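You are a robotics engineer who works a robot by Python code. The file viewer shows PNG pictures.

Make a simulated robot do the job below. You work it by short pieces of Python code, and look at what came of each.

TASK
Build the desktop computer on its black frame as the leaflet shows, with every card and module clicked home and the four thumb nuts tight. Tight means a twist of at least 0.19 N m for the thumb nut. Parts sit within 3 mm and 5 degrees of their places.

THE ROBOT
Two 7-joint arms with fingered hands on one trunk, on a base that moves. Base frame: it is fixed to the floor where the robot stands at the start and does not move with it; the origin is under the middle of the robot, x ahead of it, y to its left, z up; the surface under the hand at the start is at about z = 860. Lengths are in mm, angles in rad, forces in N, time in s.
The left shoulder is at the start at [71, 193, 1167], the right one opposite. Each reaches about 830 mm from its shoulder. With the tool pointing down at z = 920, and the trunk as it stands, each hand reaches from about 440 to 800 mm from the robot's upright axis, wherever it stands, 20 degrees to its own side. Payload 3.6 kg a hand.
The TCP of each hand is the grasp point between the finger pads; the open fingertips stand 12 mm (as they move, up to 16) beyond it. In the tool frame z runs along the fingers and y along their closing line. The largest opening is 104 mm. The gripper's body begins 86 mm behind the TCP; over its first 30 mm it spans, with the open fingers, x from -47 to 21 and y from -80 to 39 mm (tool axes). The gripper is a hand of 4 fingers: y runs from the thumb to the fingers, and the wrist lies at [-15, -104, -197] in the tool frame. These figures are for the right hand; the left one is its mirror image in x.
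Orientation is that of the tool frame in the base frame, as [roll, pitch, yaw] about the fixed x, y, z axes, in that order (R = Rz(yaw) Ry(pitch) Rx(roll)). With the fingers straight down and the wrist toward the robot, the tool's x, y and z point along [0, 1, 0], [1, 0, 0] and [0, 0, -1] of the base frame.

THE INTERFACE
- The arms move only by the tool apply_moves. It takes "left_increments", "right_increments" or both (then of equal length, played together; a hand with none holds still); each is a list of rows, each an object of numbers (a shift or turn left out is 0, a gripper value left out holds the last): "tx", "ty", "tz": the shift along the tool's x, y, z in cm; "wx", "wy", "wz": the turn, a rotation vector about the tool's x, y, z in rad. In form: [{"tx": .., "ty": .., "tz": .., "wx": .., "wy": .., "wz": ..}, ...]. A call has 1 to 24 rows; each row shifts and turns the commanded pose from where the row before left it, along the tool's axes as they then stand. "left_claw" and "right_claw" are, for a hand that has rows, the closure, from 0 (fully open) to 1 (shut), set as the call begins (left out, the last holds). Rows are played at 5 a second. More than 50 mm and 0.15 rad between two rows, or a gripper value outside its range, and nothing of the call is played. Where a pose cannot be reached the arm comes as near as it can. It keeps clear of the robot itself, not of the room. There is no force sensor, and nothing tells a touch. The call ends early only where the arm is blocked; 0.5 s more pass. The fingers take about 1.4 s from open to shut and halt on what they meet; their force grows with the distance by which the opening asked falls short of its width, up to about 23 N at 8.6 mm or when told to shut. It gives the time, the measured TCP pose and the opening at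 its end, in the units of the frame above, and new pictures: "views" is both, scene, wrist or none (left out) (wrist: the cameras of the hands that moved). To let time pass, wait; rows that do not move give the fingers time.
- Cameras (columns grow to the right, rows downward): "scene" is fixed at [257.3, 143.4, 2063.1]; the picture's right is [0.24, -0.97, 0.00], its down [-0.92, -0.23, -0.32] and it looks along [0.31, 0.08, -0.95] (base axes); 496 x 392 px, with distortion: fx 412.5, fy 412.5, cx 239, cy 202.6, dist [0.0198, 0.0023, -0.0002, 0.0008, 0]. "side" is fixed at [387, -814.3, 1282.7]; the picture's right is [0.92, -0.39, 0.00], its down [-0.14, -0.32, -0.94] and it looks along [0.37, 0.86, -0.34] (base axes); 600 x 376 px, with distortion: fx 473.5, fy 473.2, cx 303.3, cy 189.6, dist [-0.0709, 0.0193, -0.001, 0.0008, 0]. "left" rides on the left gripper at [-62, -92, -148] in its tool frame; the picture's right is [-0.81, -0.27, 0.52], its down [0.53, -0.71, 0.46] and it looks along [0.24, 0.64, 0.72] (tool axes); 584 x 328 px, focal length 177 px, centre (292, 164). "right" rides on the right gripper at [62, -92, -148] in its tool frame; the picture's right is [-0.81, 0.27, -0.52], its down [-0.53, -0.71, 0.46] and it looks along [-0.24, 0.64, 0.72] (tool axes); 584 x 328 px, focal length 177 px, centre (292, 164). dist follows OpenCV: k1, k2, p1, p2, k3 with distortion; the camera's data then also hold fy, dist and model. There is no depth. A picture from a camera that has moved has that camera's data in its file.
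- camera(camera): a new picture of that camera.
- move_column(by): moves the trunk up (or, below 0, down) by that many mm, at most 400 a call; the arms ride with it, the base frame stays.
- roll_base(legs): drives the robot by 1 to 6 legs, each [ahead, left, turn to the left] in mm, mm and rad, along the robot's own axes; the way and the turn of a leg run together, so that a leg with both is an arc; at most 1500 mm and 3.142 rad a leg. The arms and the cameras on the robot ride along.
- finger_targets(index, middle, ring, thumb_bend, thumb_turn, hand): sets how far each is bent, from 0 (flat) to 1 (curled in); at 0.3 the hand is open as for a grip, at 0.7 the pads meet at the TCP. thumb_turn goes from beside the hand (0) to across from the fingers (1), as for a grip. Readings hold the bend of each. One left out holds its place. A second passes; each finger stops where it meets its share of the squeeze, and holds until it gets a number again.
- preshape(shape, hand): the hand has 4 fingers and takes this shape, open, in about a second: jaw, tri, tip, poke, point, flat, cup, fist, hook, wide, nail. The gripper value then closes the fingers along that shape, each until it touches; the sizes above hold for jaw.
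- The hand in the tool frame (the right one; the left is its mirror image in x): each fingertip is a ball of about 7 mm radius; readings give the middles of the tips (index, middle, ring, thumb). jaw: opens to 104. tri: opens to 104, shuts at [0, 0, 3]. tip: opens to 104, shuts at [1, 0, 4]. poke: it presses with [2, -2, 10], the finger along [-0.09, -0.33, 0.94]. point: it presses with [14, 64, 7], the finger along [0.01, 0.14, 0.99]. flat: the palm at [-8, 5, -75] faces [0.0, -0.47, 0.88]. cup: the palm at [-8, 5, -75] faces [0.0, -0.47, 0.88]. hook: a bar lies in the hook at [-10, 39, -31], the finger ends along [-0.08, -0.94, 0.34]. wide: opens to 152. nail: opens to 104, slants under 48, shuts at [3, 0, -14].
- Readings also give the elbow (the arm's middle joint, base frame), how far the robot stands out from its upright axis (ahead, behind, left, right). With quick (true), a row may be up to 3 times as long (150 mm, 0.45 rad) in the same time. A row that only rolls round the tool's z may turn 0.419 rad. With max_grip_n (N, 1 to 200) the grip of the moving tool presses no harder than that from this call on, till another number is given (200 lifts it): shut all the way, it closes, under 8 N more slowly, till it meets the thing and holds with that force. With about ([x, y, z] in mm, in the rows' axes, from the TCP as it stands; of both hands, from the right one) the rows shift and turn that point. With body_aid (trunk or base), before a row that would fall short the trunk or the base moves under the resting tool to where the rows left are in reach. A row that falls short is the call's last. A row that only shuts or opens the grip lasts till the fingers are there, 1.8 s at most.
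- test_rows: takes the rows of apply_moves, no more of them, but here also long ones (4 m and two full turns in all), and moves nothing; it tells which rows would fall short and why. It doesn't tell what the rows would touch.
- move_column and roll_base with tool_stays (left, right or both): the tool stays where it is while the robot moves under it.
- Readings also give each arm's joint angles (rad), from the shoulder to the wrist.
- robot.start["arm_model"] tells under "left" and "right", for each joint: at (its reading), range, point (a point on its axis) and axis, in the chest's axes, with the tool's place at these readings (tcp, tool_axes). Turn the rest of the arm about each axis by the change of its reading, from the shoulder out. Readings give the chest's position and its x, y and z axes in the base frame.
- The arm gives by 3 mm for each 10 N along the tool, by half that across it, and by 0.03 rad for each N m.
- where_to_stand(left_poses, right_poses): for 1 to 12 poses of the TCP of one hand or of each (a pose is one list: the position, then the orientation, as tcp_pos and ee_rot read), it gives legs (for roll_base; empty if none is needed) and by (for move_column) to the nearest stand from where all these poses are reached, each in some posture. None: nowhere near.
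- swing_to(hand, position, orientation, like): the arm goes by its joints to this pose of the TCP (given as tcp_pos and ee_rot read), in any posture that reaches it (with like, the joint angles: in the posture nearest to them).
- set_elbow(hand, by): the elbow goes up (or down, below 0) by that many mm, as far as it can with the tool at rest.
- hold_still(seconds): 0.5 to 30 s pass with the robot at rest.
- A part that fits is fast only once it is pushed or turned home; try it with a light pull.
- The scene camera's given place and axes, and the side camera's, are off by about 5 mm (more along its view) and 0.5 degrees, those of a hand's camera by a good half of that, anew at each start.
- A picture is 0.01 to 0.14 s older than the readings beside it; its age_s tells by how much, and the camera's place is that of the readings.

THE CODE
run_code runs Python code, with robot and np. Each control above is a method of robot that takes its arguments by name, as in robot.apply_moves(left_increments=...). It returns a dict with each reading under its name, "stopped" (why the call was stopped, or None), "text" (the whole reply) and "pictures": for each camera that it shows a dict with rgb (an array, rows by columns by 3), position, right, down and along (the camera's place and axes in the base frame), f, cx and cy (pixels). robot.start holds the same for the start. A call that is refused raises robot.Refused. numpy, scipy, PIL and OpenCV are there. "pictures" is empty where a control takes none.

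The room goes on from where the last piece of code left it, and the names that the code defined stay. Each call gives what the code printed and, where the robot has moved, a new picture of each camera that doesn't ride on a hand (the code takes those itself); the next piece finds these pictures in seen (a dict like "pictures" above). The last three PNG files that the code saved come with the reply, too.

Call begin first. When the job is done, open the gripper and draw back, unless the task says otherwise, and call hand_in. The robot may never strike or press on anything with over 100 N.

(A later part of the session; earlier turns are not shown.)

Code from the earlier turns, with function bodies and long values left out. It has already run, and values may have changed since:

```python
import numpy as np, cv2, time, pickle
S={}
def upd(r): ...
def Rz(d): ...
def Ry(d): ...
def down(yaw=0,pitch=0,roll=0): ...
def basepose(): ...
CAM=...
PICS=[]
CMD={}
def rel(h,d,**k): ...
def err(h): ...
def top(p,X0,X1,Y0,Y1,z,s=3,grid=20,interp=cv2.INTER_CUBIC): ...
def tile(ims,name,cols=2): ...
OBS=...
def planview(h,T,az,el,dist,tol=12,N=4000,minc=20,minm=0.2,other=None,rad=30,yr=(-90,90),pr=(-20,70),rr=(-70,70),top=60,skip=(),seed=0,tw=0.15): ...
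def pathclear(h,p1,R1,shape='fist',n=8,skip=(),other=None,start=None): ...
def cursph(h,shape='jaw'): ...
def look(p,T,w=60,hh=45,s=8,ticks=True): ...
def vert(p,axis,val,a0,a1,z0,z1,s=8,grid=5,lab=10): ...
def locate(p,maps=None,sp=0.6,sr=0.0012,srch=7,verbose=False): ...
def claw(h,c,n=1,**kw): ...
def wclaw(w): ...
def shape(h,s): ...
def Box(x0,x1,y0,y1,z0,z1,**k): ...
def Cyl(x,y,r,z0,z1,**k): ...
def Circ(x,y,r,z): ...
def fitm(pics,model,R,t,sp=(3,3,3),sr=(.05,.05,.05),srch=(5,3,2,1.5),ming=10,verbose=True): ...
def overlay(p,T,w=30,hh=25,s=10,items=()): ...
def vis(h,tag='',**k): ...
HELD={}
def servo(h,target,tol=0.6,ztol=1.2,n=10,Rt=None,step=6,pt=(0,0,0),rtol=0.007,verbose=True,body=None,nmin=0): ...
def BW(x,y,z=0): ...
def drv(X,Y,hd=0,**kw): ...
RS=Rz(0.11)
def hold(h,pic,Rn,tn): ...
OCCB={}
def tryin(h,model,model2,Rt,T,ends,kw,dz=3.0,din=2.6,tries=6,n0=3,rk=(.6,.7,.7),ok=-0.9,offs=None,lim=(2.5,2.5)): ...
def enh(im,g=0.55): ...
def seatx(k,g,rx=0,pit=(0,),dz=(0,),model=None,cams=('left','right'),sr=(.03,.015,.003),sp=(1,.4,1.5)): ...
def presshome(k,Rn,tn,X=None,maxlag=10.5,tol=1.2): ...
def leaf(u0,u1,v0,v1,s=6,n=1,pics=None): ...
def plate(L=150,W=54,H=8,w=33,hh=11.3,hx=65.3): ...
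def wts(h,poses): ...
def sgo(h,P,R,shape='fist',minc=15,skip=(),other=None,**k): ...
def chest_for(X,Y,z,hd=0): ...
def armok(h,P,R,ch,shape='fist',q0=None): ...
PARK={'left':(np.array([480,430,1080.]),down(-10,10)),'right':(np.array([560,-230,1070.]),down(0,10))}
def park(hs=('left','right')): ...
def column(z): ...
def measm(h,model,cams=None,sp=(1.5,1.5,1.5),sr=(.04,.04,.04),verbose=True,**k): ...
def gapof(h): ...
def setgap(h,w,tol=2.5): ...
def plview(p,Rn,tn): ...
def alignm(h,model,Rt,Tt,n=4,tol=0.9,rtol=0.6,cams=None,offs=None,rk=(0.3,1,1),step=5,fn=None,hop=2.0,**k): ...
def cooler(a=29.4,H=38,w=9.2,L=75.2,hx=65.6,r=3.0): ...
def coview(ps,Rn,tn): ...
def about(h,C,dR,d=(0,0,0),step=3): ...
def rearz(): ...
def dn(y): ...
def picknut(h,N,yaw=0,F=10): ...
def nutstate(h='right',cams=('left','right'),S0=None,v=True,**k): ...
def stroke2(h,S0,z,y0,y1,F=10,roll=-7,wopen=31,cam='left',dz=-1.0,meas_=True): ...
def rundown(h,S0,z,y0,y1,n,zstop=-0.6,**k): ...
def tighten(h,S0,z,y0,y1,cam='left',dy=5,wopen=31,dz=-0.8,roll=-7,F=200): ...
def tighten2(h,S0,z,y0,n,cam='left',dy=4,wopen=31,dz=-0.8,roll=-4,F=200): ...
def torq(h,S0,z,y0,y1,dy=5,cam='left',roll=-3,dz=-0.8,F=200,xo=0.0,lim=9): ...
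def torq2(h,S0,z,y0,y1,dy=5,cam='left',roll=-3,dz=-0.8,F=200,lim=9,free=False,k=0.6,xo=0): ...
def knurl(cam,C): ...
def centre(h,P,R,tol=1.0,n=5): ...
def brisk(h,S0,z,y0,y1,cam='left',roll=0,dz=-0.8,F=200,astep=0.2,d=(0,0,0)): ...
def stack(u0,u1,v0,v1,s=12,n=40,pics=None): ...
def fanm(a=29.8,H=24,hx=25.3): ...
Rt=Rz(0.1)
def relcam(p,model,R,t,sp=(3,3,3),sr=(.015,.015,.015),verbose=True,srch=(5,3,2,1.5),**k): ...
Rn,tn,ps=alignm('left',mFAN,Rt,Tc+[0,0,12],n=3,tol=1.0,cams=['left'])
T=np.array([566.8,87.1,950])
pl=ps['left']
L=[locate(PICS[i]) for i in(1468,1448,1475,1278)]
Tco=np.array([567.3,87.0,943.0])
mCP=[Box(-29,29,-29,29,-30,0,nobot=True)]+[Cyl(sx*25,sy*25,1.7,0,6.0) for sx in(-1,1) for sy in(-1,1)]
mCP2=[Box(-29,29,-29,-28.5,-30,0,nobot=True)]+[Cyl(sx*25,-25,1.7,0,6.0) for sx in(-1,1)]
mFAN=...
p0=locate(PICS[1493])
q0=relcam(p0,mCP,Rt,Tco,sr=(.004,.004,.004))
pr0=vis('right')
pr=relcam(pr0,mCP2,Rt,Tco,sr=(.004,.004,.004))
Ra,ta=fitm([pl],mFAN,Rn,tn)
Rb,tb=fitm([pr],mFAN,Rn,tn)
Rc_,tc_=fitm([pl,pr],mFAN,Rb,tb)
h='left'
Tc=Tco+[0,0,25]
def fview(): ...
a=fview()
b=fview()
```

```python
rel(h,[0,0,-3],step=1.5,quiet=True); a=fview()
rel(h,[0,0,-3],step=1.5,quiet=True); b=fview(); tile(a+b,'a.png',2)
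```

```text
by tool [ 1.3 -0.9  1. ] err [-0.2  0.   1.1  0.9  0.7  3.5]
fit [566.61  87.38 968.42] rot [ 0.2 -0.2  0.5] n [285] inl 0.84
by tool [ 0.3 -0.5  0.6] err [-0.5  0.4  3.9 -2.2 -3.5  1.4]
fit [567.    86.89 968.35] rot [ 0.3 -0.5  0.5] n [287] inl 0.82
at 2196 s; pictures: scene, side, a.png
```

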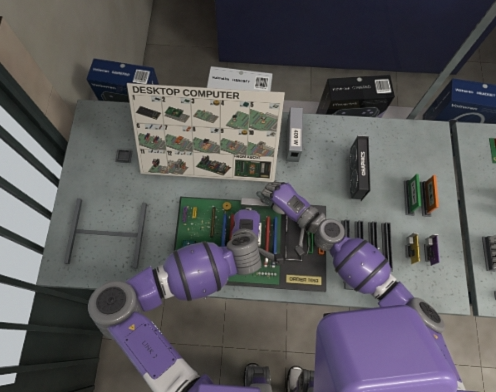

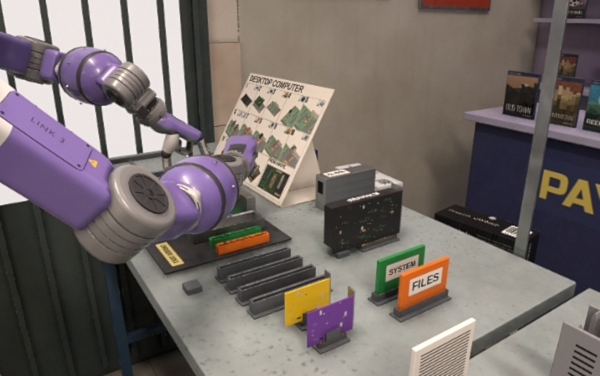

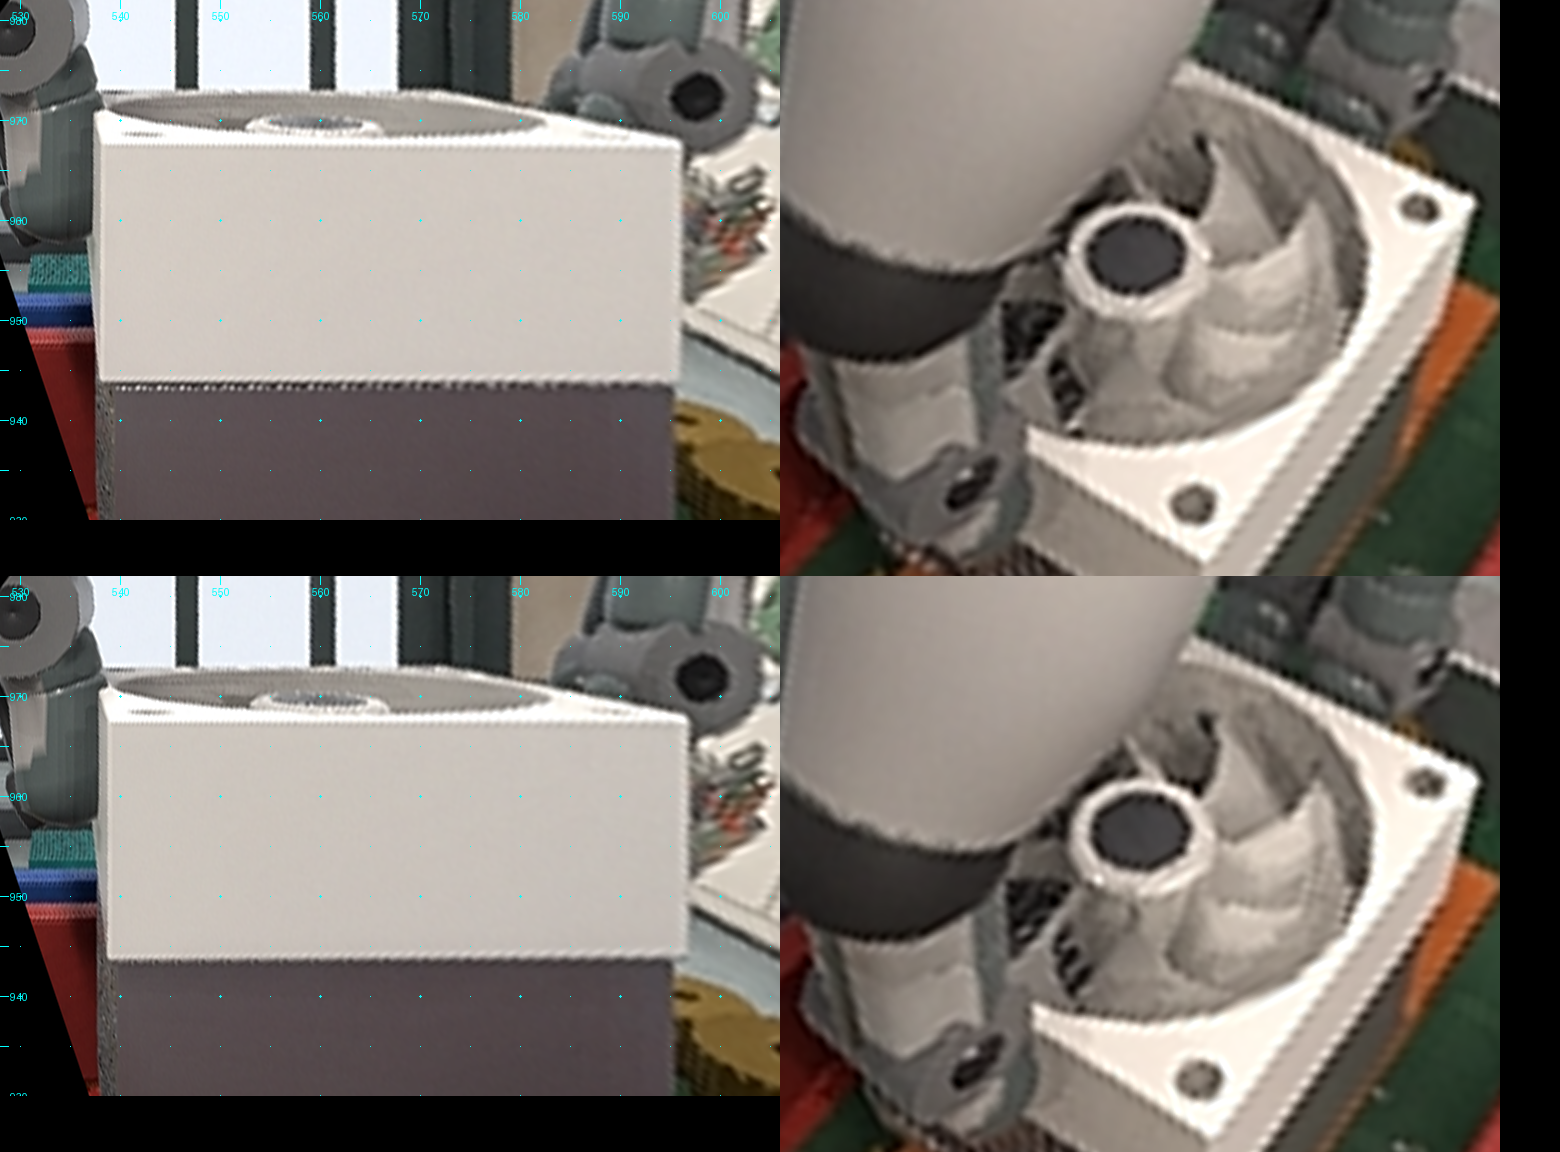

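```python
rel(h,[0,0,-2],step=1,quiet=True); a=fview()
rel(h,[0,0,7],step=1.5,quiet=True); b=fview(); tile(a+b,'a.png',2)
```

```text
by tool [ 0.3 -0.6  0.2] err [-0.5  0.3  5.6 -4.2 -3.5  3.4]
fit [567.06  86.93 968.15] rot [ 0.3 -0.8  0.3] n [287] inl 0.84
by tool [ 0.8 -2.   1.3] err [ 0.1  0.2 -0.9 -0.1  2.7 -0.5]
fit [566.8   86.77 968.75] rot [ 0.3 -0.4  0.3] n [286] inl 0.83
at 2197 s; pictures: scene, side, a.png
```

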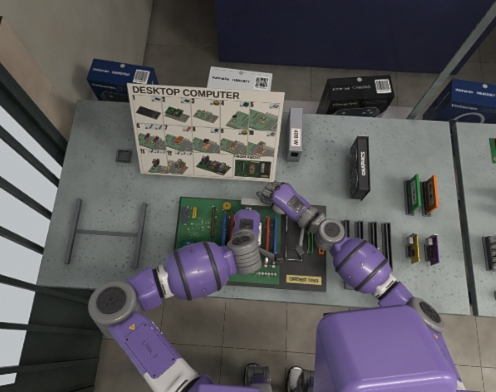

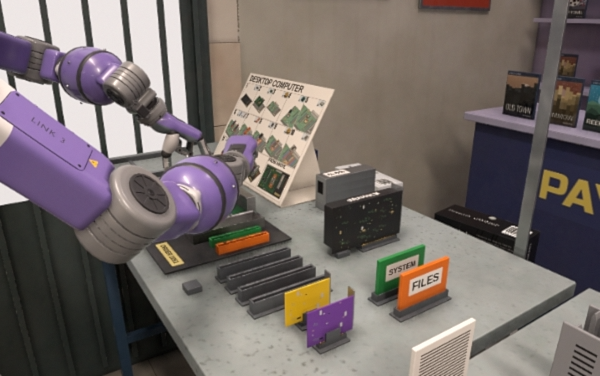

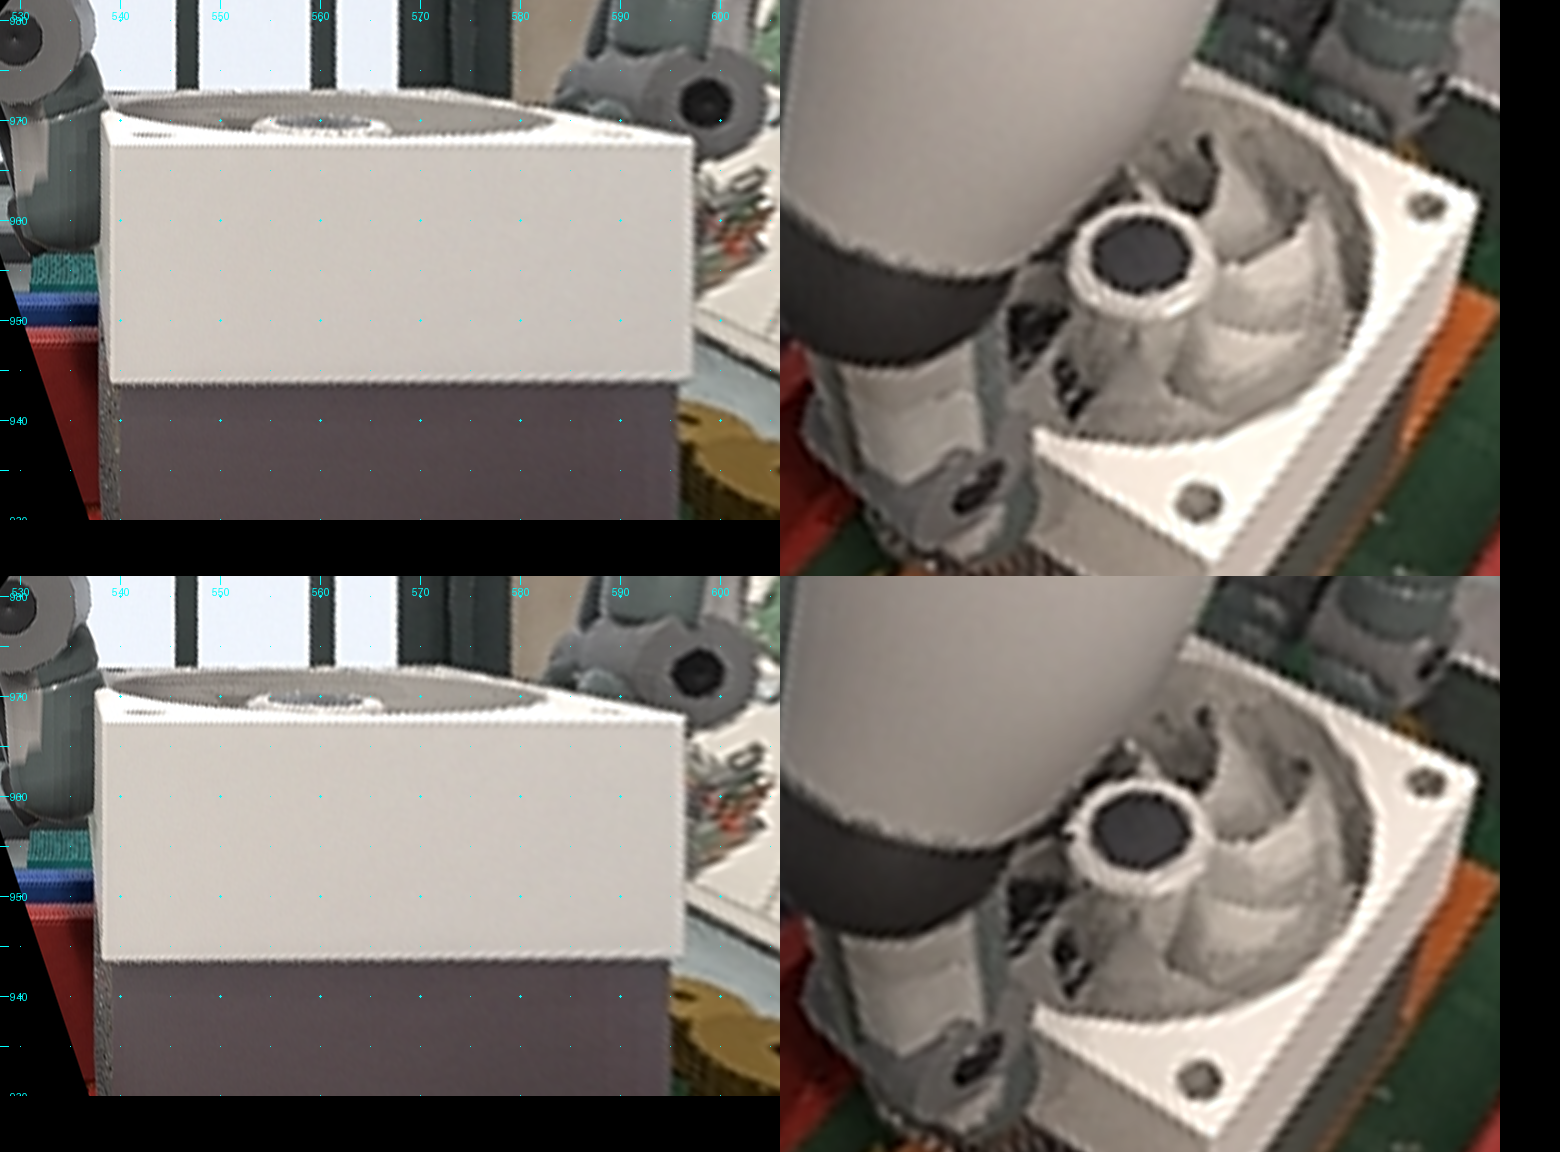

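```python
rel(h,[0,0,-2.5],step=1.5,quiet=True)
claw(h,wclaw(80)); upd(robot.hold_still(seconds=0.7)); print(S[h+'_width'],gapof(h))
rel(h,[0,0,45],step=10,quiet=True)
OBS['cooler']=(537,598,57,117,880,968); OCCB['cooler']=(537.3,597.3,57,117,903,968)
pl=vis('left'); Ra,ta=fitm([pl],mFAN,Rt,Tc,sp=(1,1,1),sr=(.02,.02,.02))
pr=dict(q0); pr['rgb']=vis('right')['rgb']
tile([vert(pr,'y',57.5,528,606,930,982,s=10),overlay(pl,Tc,60,45,6,[(mFAN,Ra,ta)])],'a.png',2)
```

```text
81.6 81.0
fit [566.89  86.81 968.51] rot [ 0.4 -0.7  0.2] n [400] inl 0.88
at 2202 s; pictures: scene, side, a.png
```

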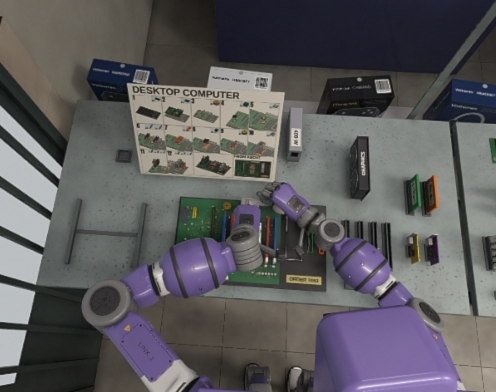

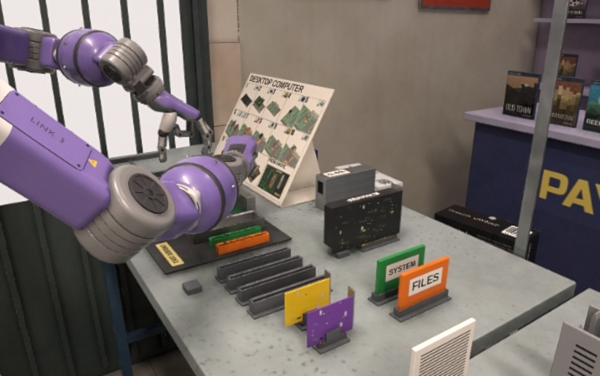

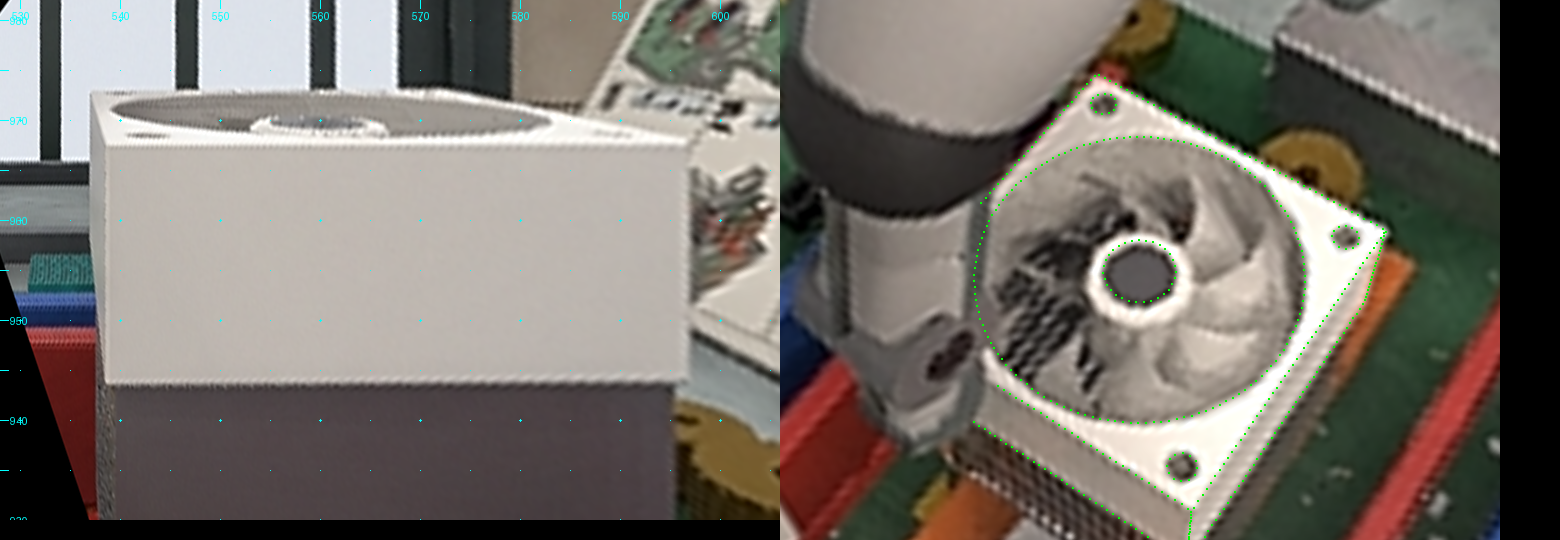

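```python
oth=cursph('left','jaw')
print(sgo('right',CMD['right'][0]+[0,-80,60],CMD['right'][1],'fist',minc=15,other=oth))
X,Y,_=basepose()
print(sgo('right',PARK['right'][0]+[X,Y,0],PARK['right'][1],'fist'))
print(sgo('left',np.array([590,200,1030.]),down(0,0,0),'jaw'))
shape('left','fist')
print([BW(*a).round(1) for a in[(572,563.5,889),(664,563.5,889),(627,621,889),(660,621,889),(613,651,889),(660,651,889)]])
T=np.array([620,235,885.])
VS=[planview('left',T,az,el,d,rad=65,minc=22,N=3000) for az,el,d in[(180,75,(130,190)),(180,35,(130,180)),(-120,50,(130,180)),(120,45,(130,180))]]
```

```text
((27.7, 'other'), np.float64(0.66), np.float64(0.0))
((94.7, 'gpu'), np.float64(0.5), np.float64(0.0))
((36.9, 'cooler'), np.float64(0.37), np.float64(0.0))
[array([ 570.9,  198.4, 1768.7]), array([ 662.9,  198.9, 1768.7]), array([ 625.5,  256.2, 1768.7]), array([ 658.5,  256.4, 1768.7]), array([ 611.3,  286.1, 1768.7]), array([ 658.3,  286.4, 1768.7])]
view left res 1.79 [727. 283. 903.] [-34.3  -2.1  26.5] q [ 1.46  0.87 -1.63  1.18  1.05 -0.5  -0.12] clear (31.4, 'leaf')
view left res 1.75 [694. 294. 957.] [-31.3  38.1  32.3] q [ 0.8   1.12 -1.04  1.54 -1.09 -0.37  1.91] clear (47.2, 'hs')
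view left res 1.74 [645. 333. 949.] [10.3 11.1 45.5] q [ 1.39  0.91 -1.65  1.61  0.15 -1.46  1.06] clear (31.2, 'cooler')
view left res 1.73 [729. 223. 956.] [-83.2  26.9  36.2] q [ 1.57  0.77 -2.12  0.73  0.47  0.99  0.46] clear (67.3, 'board')
at 2208 s; pictures: scene, side
```

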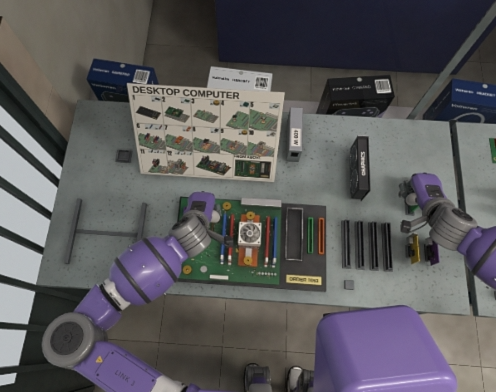

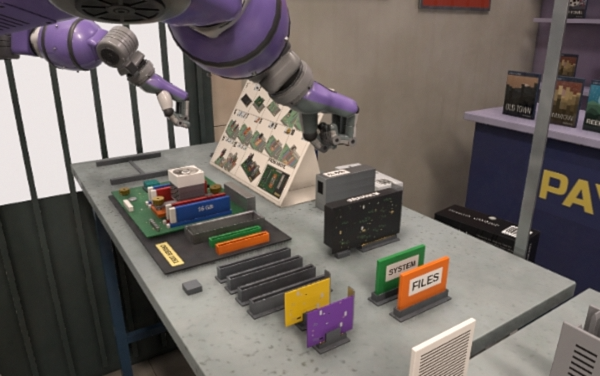

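```python
SV=[]
def visit(h,v,via=35,other=None,minc=15):
    P0=CMD[h][0]
    c=pathclear(h,*v,other=other)
    if c[0][0]<minc+5:
        sgo(h,P0+[0,0,via],CMD[h][1],minc=minc,other=other); sgo(h,v[0]+[0,0,via],v[1],minc=minc,other=other)
    sgo(h,v[0],v[1],minc=minc,other=other); p=vis(h); print('n',p['n'],p['position'].round(0)); return p
for v in (VS[1],VS[0],VS[2]):
    SV.append(visit('left',v))
tile([top(p,560,700,180,310,888.5,s=6,grid=10) for p in SV]+[look(SV[0],T,70,55,5.5)],'a.png',2)
```

```text
n 124 [514. 252. 972.]
n 90 [ 585.  235. 1011.]
n 110 [569. 170. 991.]
at 2215 s; pictures: scene, side, a.png
```

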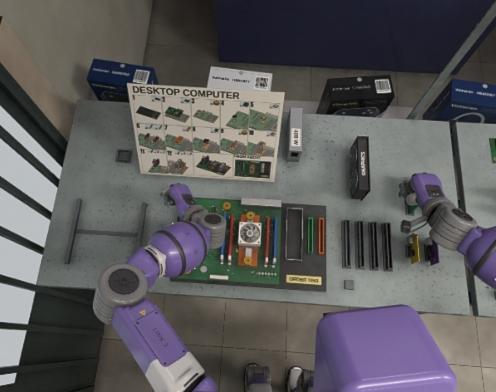

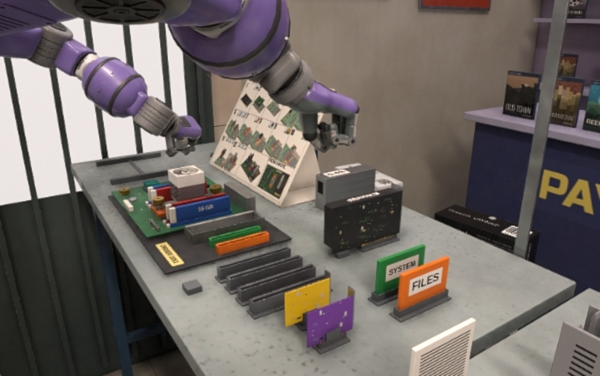

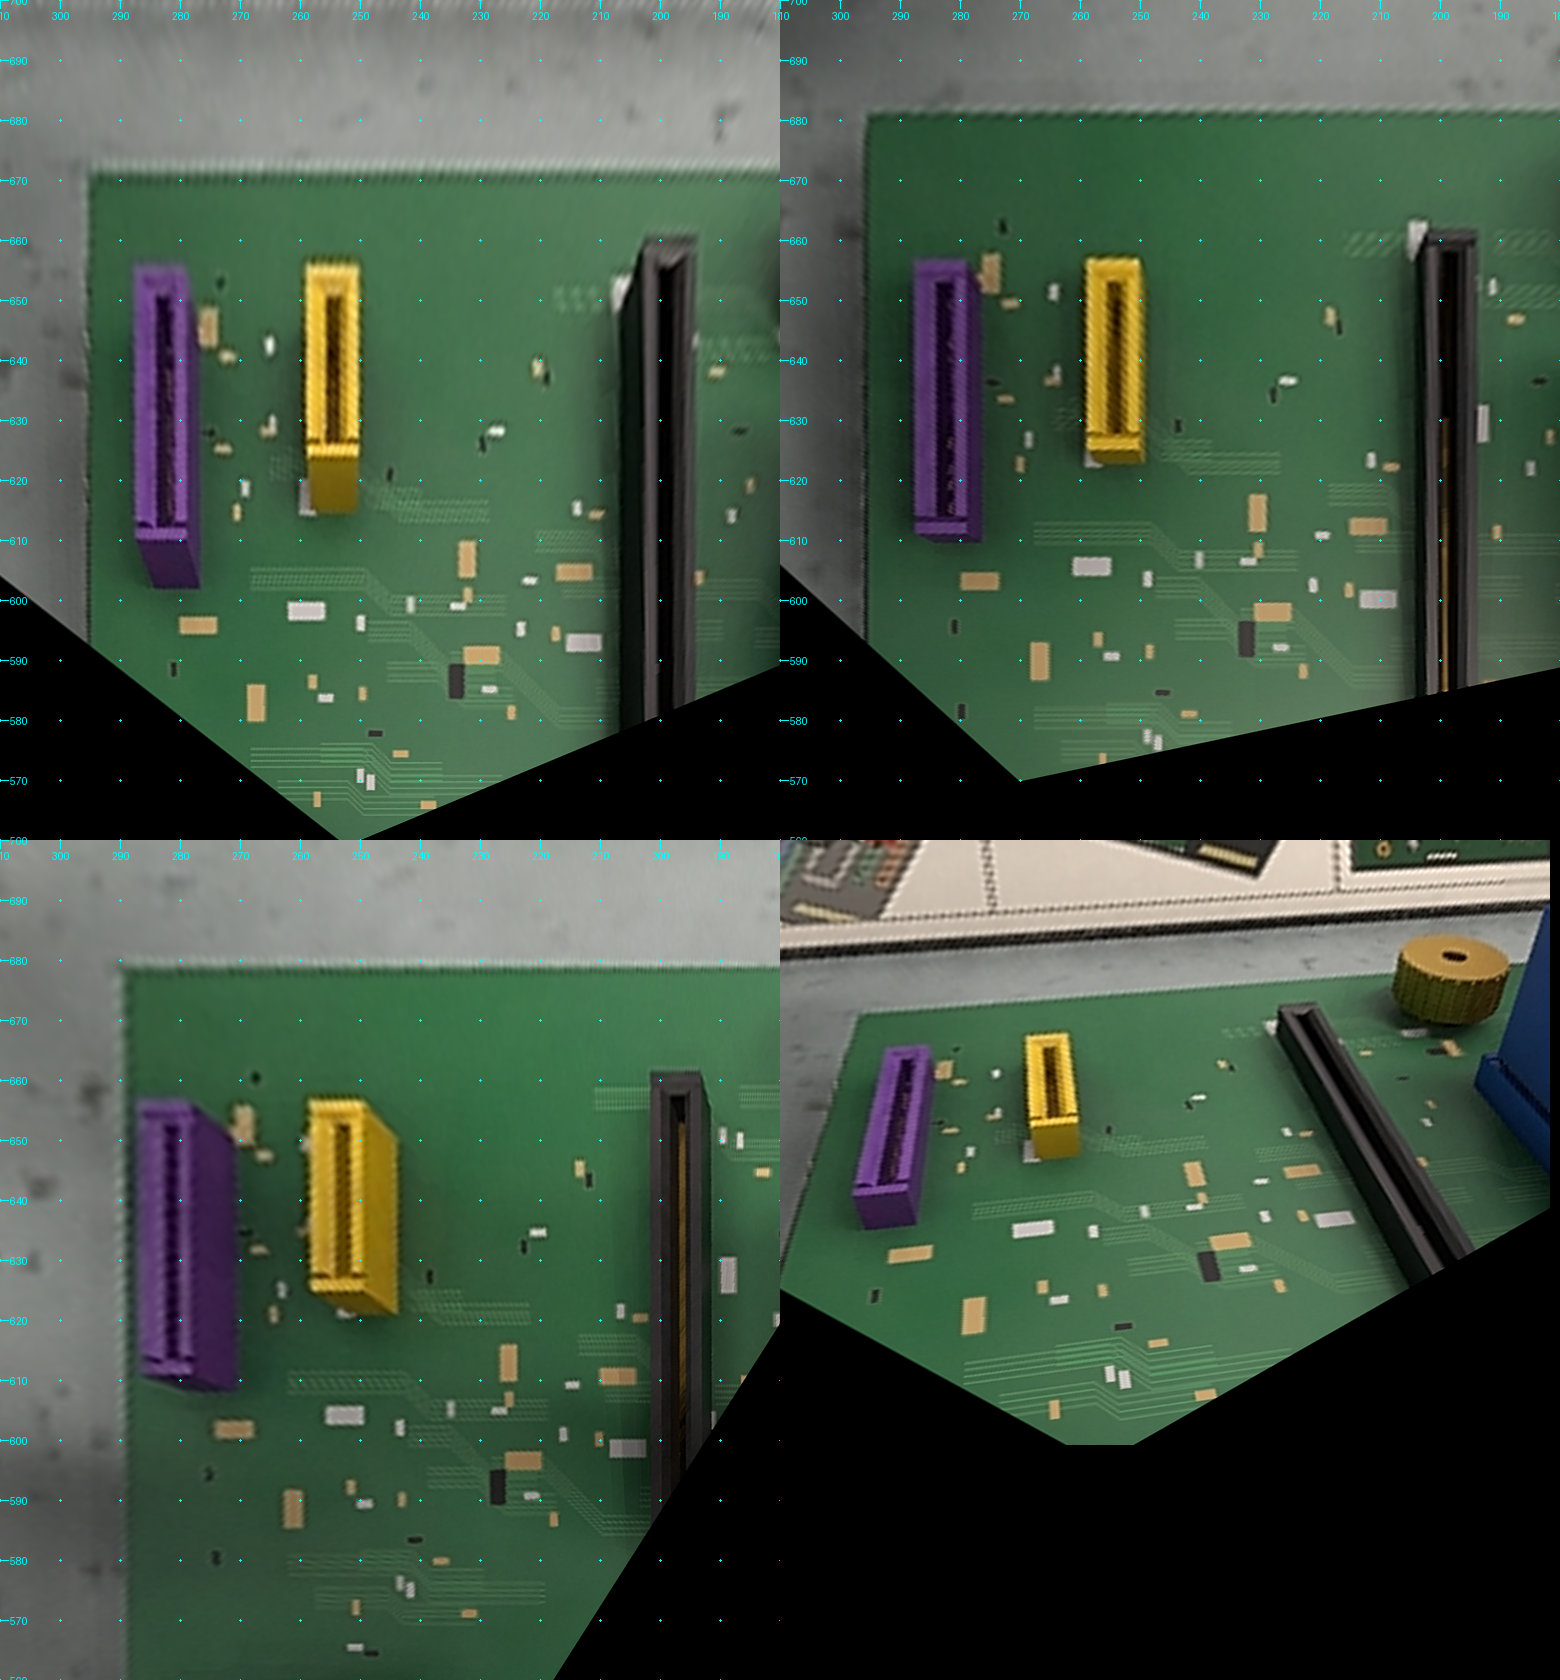

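```python
v=planview('left',[605,200,887.],170,68,(130,190),rad=70,minc=22,N=3000)
SV.append(visit('left',v))
def slotm(L,w=8.4,hh=8): return [Box(-L/2,L/2,-w/2,w/2,-hh,0)]
CS={}
for k,L,c in(('purple',46,[634.3,283.4,887.8]),('yellow',32,[641,254.8,887.8]),('black',91,[616,198.3,887.8])):
    R_,t_=fitm(SV,slotm(L),RS,np.array(c),sp=(1.5,1.5,1),sr=(.001,.001,.005),srch=(2,1.5,1)); CS[k]=(R_,t_,L)
tile([top(SV[3],555,675,180,300,887.8,s=7,grid=10)]+[overlay(p,[620,240,888],70,55,6,[(slotm(L),R_,t_) for R_,t_,L in CS.values()]) for p in SV[1:]],'a.png',2)
```

```text
view left res 1.6 [695. 278. 953.] [-31.3   2.2  38.5] q [ 1.81  0.98 -2.12  1.62  0.32 -0.64  0.77] clear (57.1, 'board')
n 134 [ 539.  209. 1025.]
fit [634.33 283.6  887.69] rot [ 0.2 -0.   0. ] n [119, 120, 120, 120] inl 0.94
fit [641.42 254.62 887.6 ] rot [ 0.1 -0.  -0. ] n [67, 93, 93, 93] inl 0.84
fit [616.17 197.66 887.26] rot [ 0.1 -0.  -0. ] n [163, 155, 115, 199] inl 0.78
at 2216 s; pictures: scene, side, a.png
```

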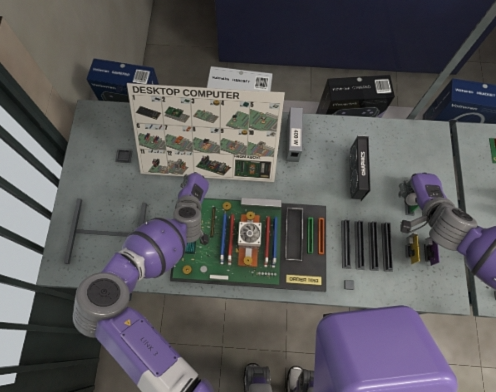

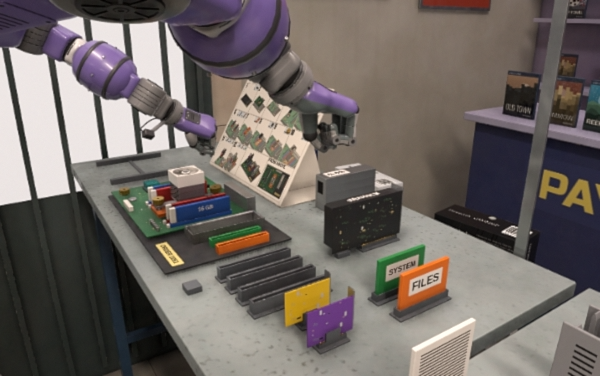

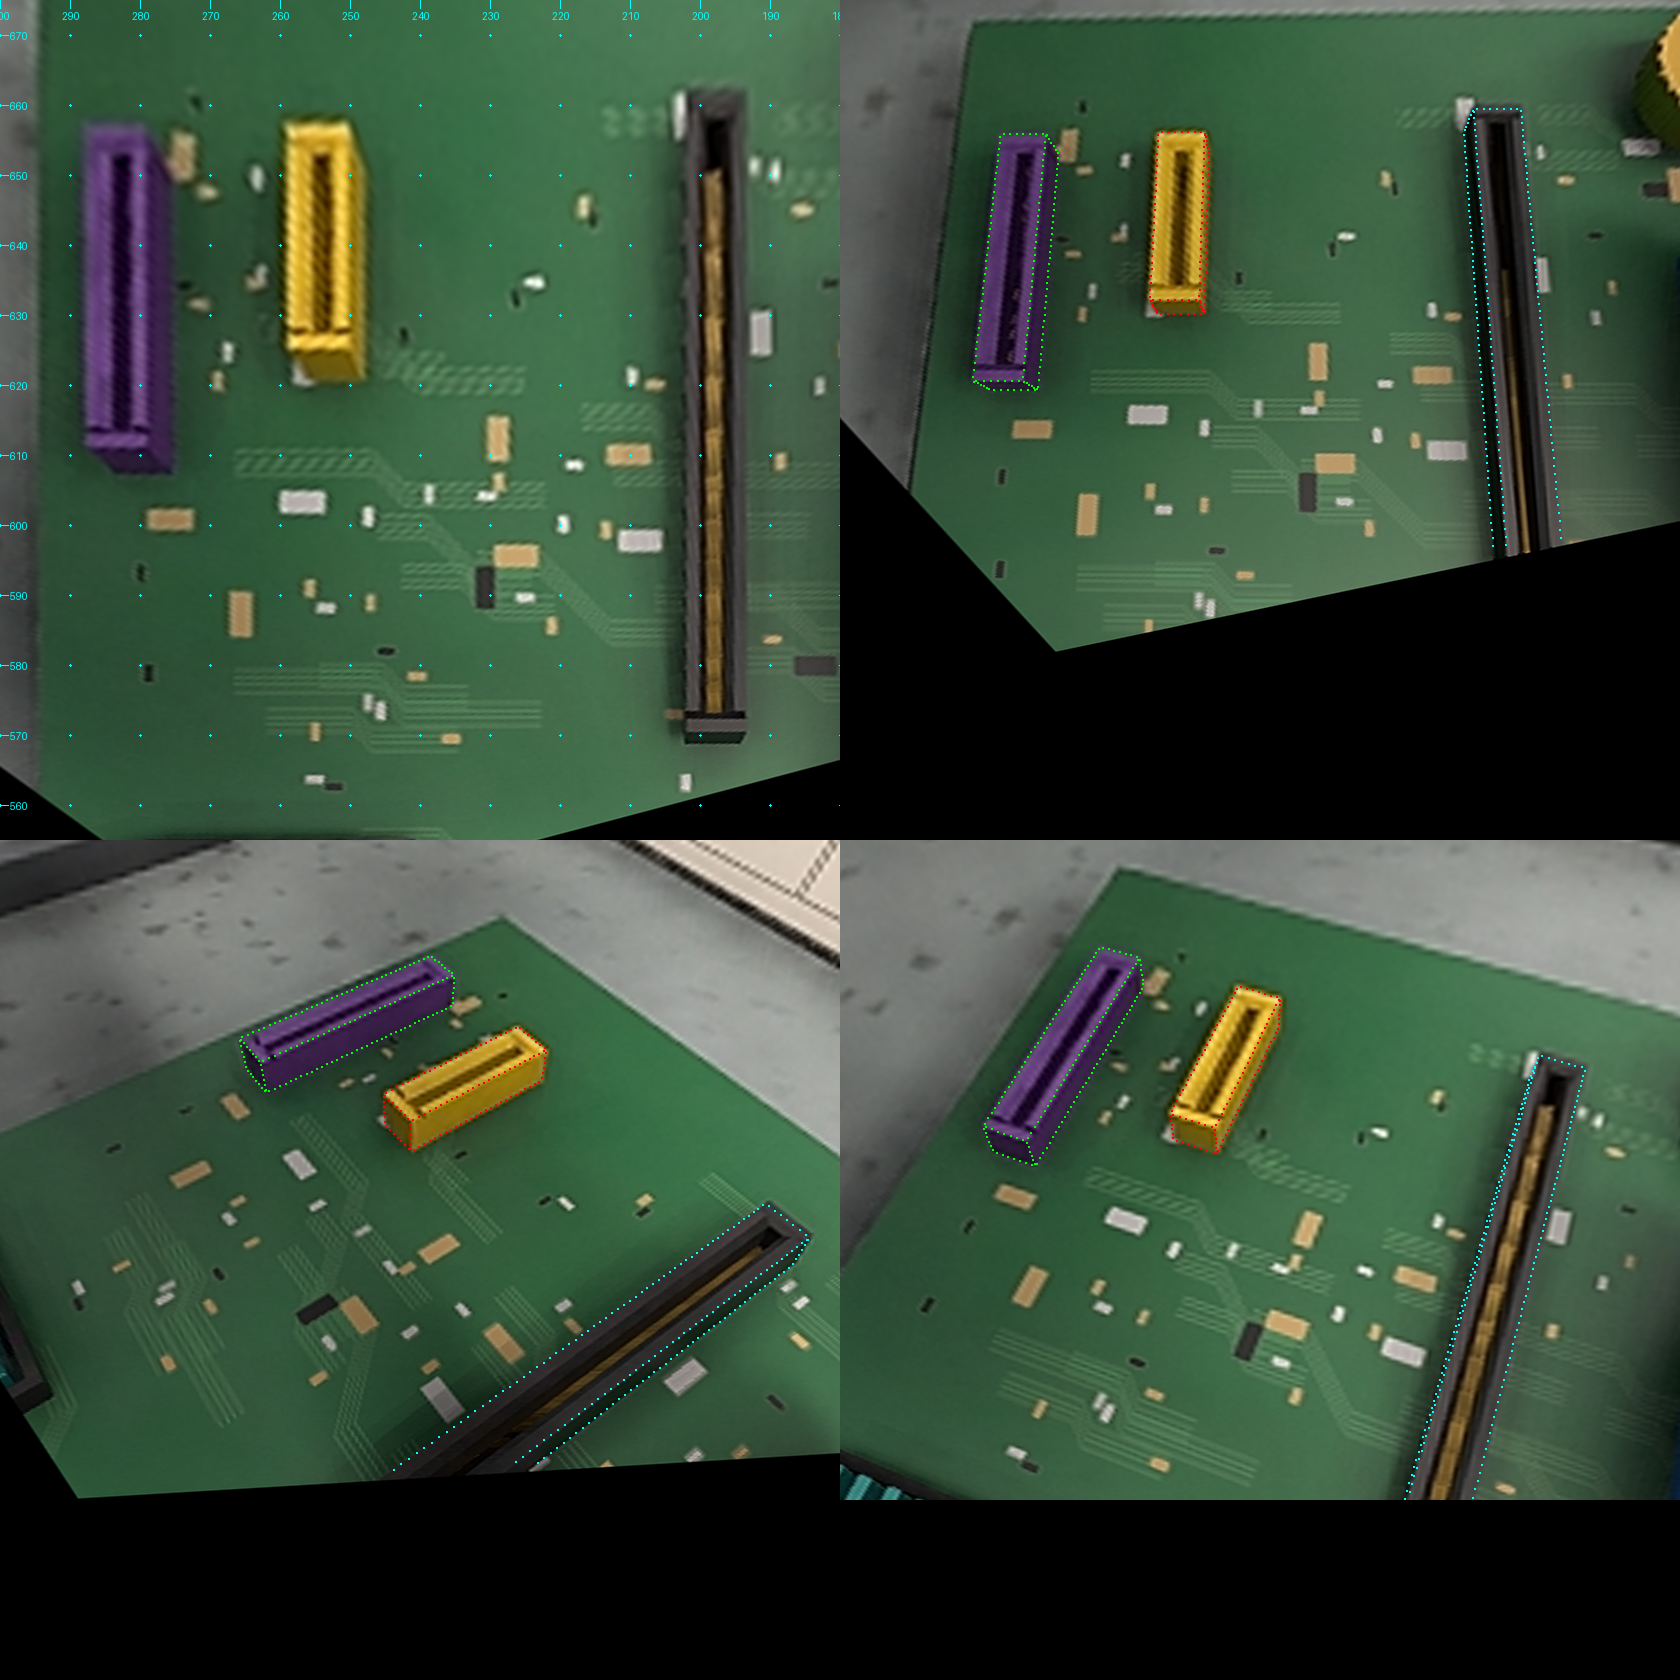

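```python
CS['black']=(CS['black'][0],np.array([616.2,197.9,887.6]),91.3)
park(); r=drv(110,-260); print(r['stopped'])
T=np.array([582,-420,900.])
VS=[planview('right',T,az,el,d,rad=65,minc=25,N=3500,yr=(-50,110)) for az,el,d in[(180,70,(140,200)),(180,25,(140,200)),(-125,30,(140,200)),(120,35,(140,200))]]
```

```text
base [ 108.6 -254.1   -0.5]
None
view right res 1.64 [ 671. -490.  956.] [ 17.5  14.5 -21.9] q [ 1.8   0.87 -2.12  1.83  0.2  -0.89  1.36] clear (26.8, 'drives')
view right res 1.73 [ 605. -521.  991.] [ 21.6  37.9 -50.4] q [ 1.27  0.97 -1.84  2.06 -0.63 -1.56  1.35] clear (46.0, 'cards')
view right res 1.3 [ 658. -438.  985.] [ 84.9   3.5 -62.5] q [ 1.63  1.06 -2.    1.86 -0.93 -0.31  1.11] clear (29.4, 'cards')
view right res 1.44 [ 630. -465.  989.] [  6.4   7.8 -58.8] q [ 1.8   0.39 -2.21  1.78  0.44 -1.79  1.25] clear (42.5, 'cards')
at 2222 s; pictures: scene, side
```

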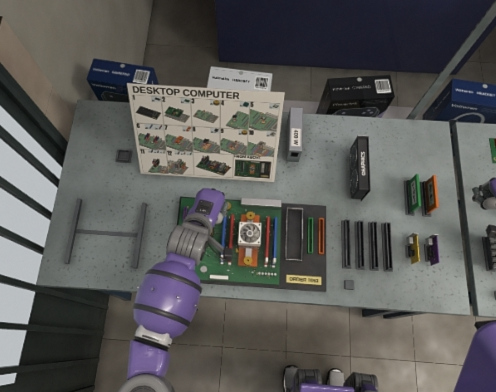

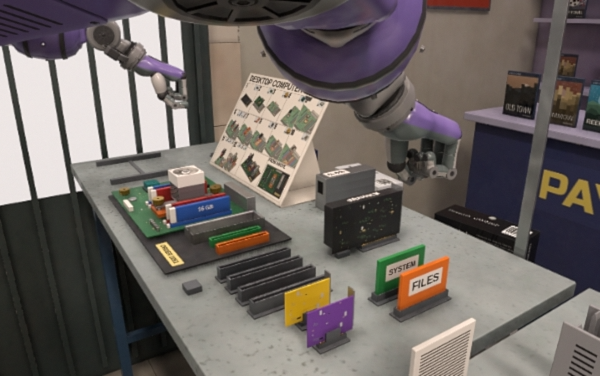

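```python
OBS['cards']=(535,635,-465,-375,860,948)
CV=[]
for v in (VS[1],VS[3]):
    CV.append(visit('right',v))
tile([look(p,T,75,55,5.5) for p in CV],'a.png',2)
```

```text
n 5 [ 456. -417.  969.]
locate: few 2
n 0 [ 515. -320.  999.]
at 2225 s; pictures: scene, side, a.png
```

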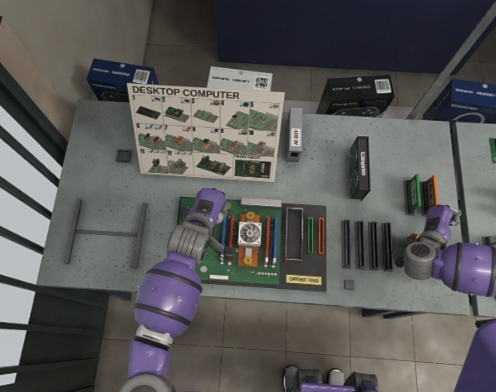

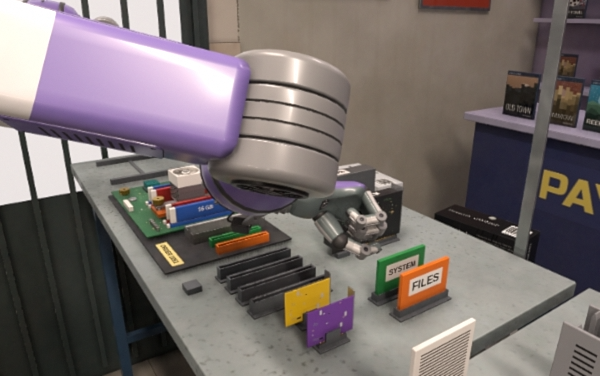

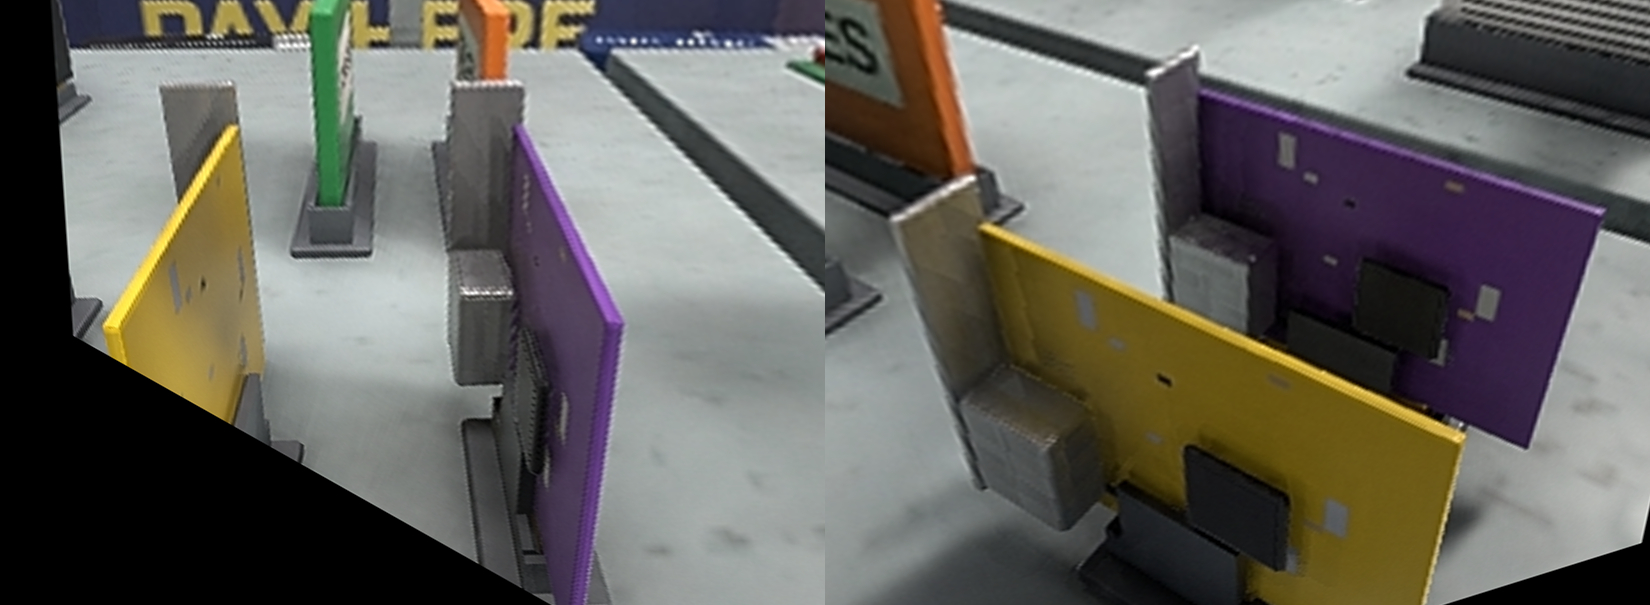

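```python
def lray(p,T,w,hh,s,u,v):
    T=np.array(T,float); d=T-p['position']; d/=np.linalg.norm(d); r=np.cross(d,[0,0,1]) if abs(d[2])<0.95 else np.array([0,-1.,0])-d*(-d[1]); r/=np.linalg.norm(r); dn=np.cross(d,r)
    Q=T+(u/s-w)*r+(v/s-hh)*dn; e=Q-p['position']; return p['position'],e/np.linalg.norm(e)
def tri_(rays):
    A=sum(np.eye(3)-np.outer(d,d) for c,d in rays); b=sum((np.eye(3)-np.outer(d,d))@c for c,d in rays); x=np.linalg.solve(A,b)
    return x.round(1),round(max(np.linalg.norm(np.cross(x-c,d)) for c,d in rays),1)
for nm,a,b in[('y front top',(112,325),(1461,434)),('y rear top',(231,126),(984,227)),('p front top',(613,321),(1603,209)),('p rear top',(520,126),(1201,92)),('y br L',(162,86),(893,214)),('y br R',(235,86),(975,175)),('p br L',(452,82),(1147,74)),('p br R',(523,82),(1198,47))]:
    print(nm,tri_([lray(CV[0],T,75,55,5.5,*a),lray(CV[1],T,75,55,5.5,b[0]-825,b[1])]))
```

```text
y front top (array([ 530. , -386.8,  926.8]), np.float64(0.5))
y rear top (array([ 604.6, -386.3,  926.7]), np.float64(0.4))
p front top (array([ 529.5, -440.7,  927.1]), np.float64(0.7))
p rear top (array([ 604.5, -441.3,  926.3]), np.float64(0.4))
y br L (array([ 607. , -374.1,  934.2]), np.float64(1.0))
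y br R (array([ 606. , -387.7,  934.1]), np.float64(0.7))
p br L (array([ 606.5, -428.2,  934.3]), np.float64(0.5))
p br R (array([ 605. , -441.5,  934.7]), np.float64(0.6))
at 2225 s; pictures: none, as the robot has not moved
```

```python
OBS['cards']=(528,610,-445,-372,860,936); OBS['drives']=(685,800,-470,-380,860,940)
va=planview('right',[568,-441,895],-115,25,(120,180),rad=50,minc=25,N=5000,yr=(-50,115))
vb=planview('right',[568,-386,895],125,22,(120,180),rad=50,minc=25,N=5000,yr=(-50,115))
for v in (vb,va):
    if v: print(pathclear('right',*v))
```

```text
no view 0
view right res 1.92 [ 503. -455.  996.] [-22.9  45.1 -63.7] q [ 0.32 -0.13 -0.54  1.6  -1.85 -1.71  0.69] clear (26.6, 'ram')
((26.6, 'ram'), np.float64(0.0), np.float64(74.9))
at 2225 s; pictures: none, as the robot has not moved
```

```python
park(['right'])
oth=cursph('right','fist')
vb=planview('left',[568,-386,895],125,22,(120,190),rad=50,minc=25,N=6000,yr=(-115,50),other=oth)
vc=planview('left',[568,-386,895],95,25,(120,190),rad=50,minc=25,N=6000,yr=(-115,50),other=oth)
for v in (vb,vc):
    if v: print(pathclear('left',*v,other=oth),(v[0]+v[1]@CAM['left']['c']).round(0))
```

```text
view left res 1.93 [ 670. -382.  970.] [-86.3  43.2  47.9] q [ 1.09  0.35 -1.43  1.39 -1.52 -0.33  1.88] clear (26.4, 'cards')
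view left res 1.84 [ 684. -407.  970.] [-102.8   41.5   41.9] q [ 1.22  0.22 -1.4   1.01 -0.04  0.47  0.5 ] clear (30.7, 'drives')
((26.4, 'cards'), np.float64(0.42), np.float64(0.0)) [ 512. -288.  946.]
((30.7, 'drives'), np.float64(0.45), np.float64(0.0)) [ 568. -263.  960.]
at 2228 s; pictures: scene, side
```

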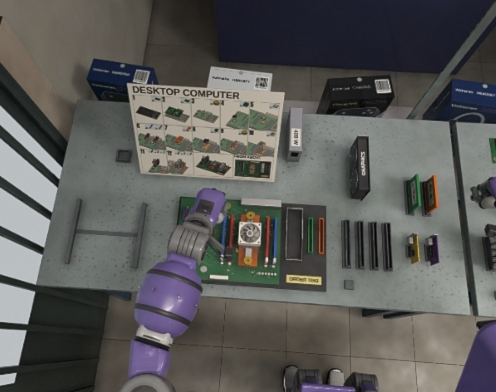

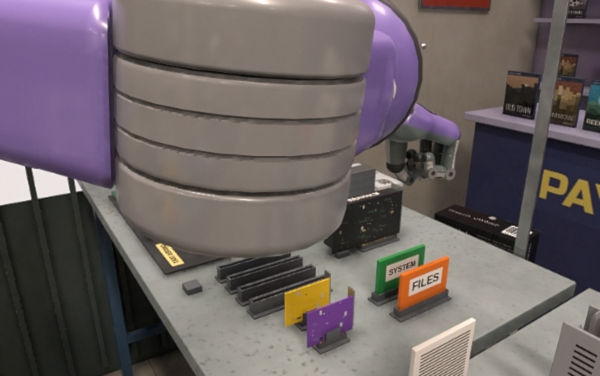

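```python
OBS['sidecam']=(200,275,-910,-830,0,1330)
print(sgo('left',np.array([620,-230,1060.]),down(-60,30,35),other=oth,minc=25))
print(sgo('left',vc[0]+[0,15,25],vc[1],other=oth,minc=25))
print(sgo('left',*vc,other=oth,minc=22,step=15)); CV.append(vis('left'))
p=CV[-1]; print(p['n'],p['position'])
tile([vert(p,'y',-386,520,620,855,940,s=9),look(p,[568,-400,900],70,50,6)],'a.png',2)
```

```text
((118.5, 'cooler'), np.float64(0.27), np.float64(0.0))
((57.6, 'drives'), np.float64(0.44), np.float64(0.0))
((30.7, 'drives'), np.float64(0.53), np.float64(0.0))
locate: few 2
0 [ 568.84187101 -265.41257127  957.88300219]
at 2234 s; pictures: scene, side, a.png
```

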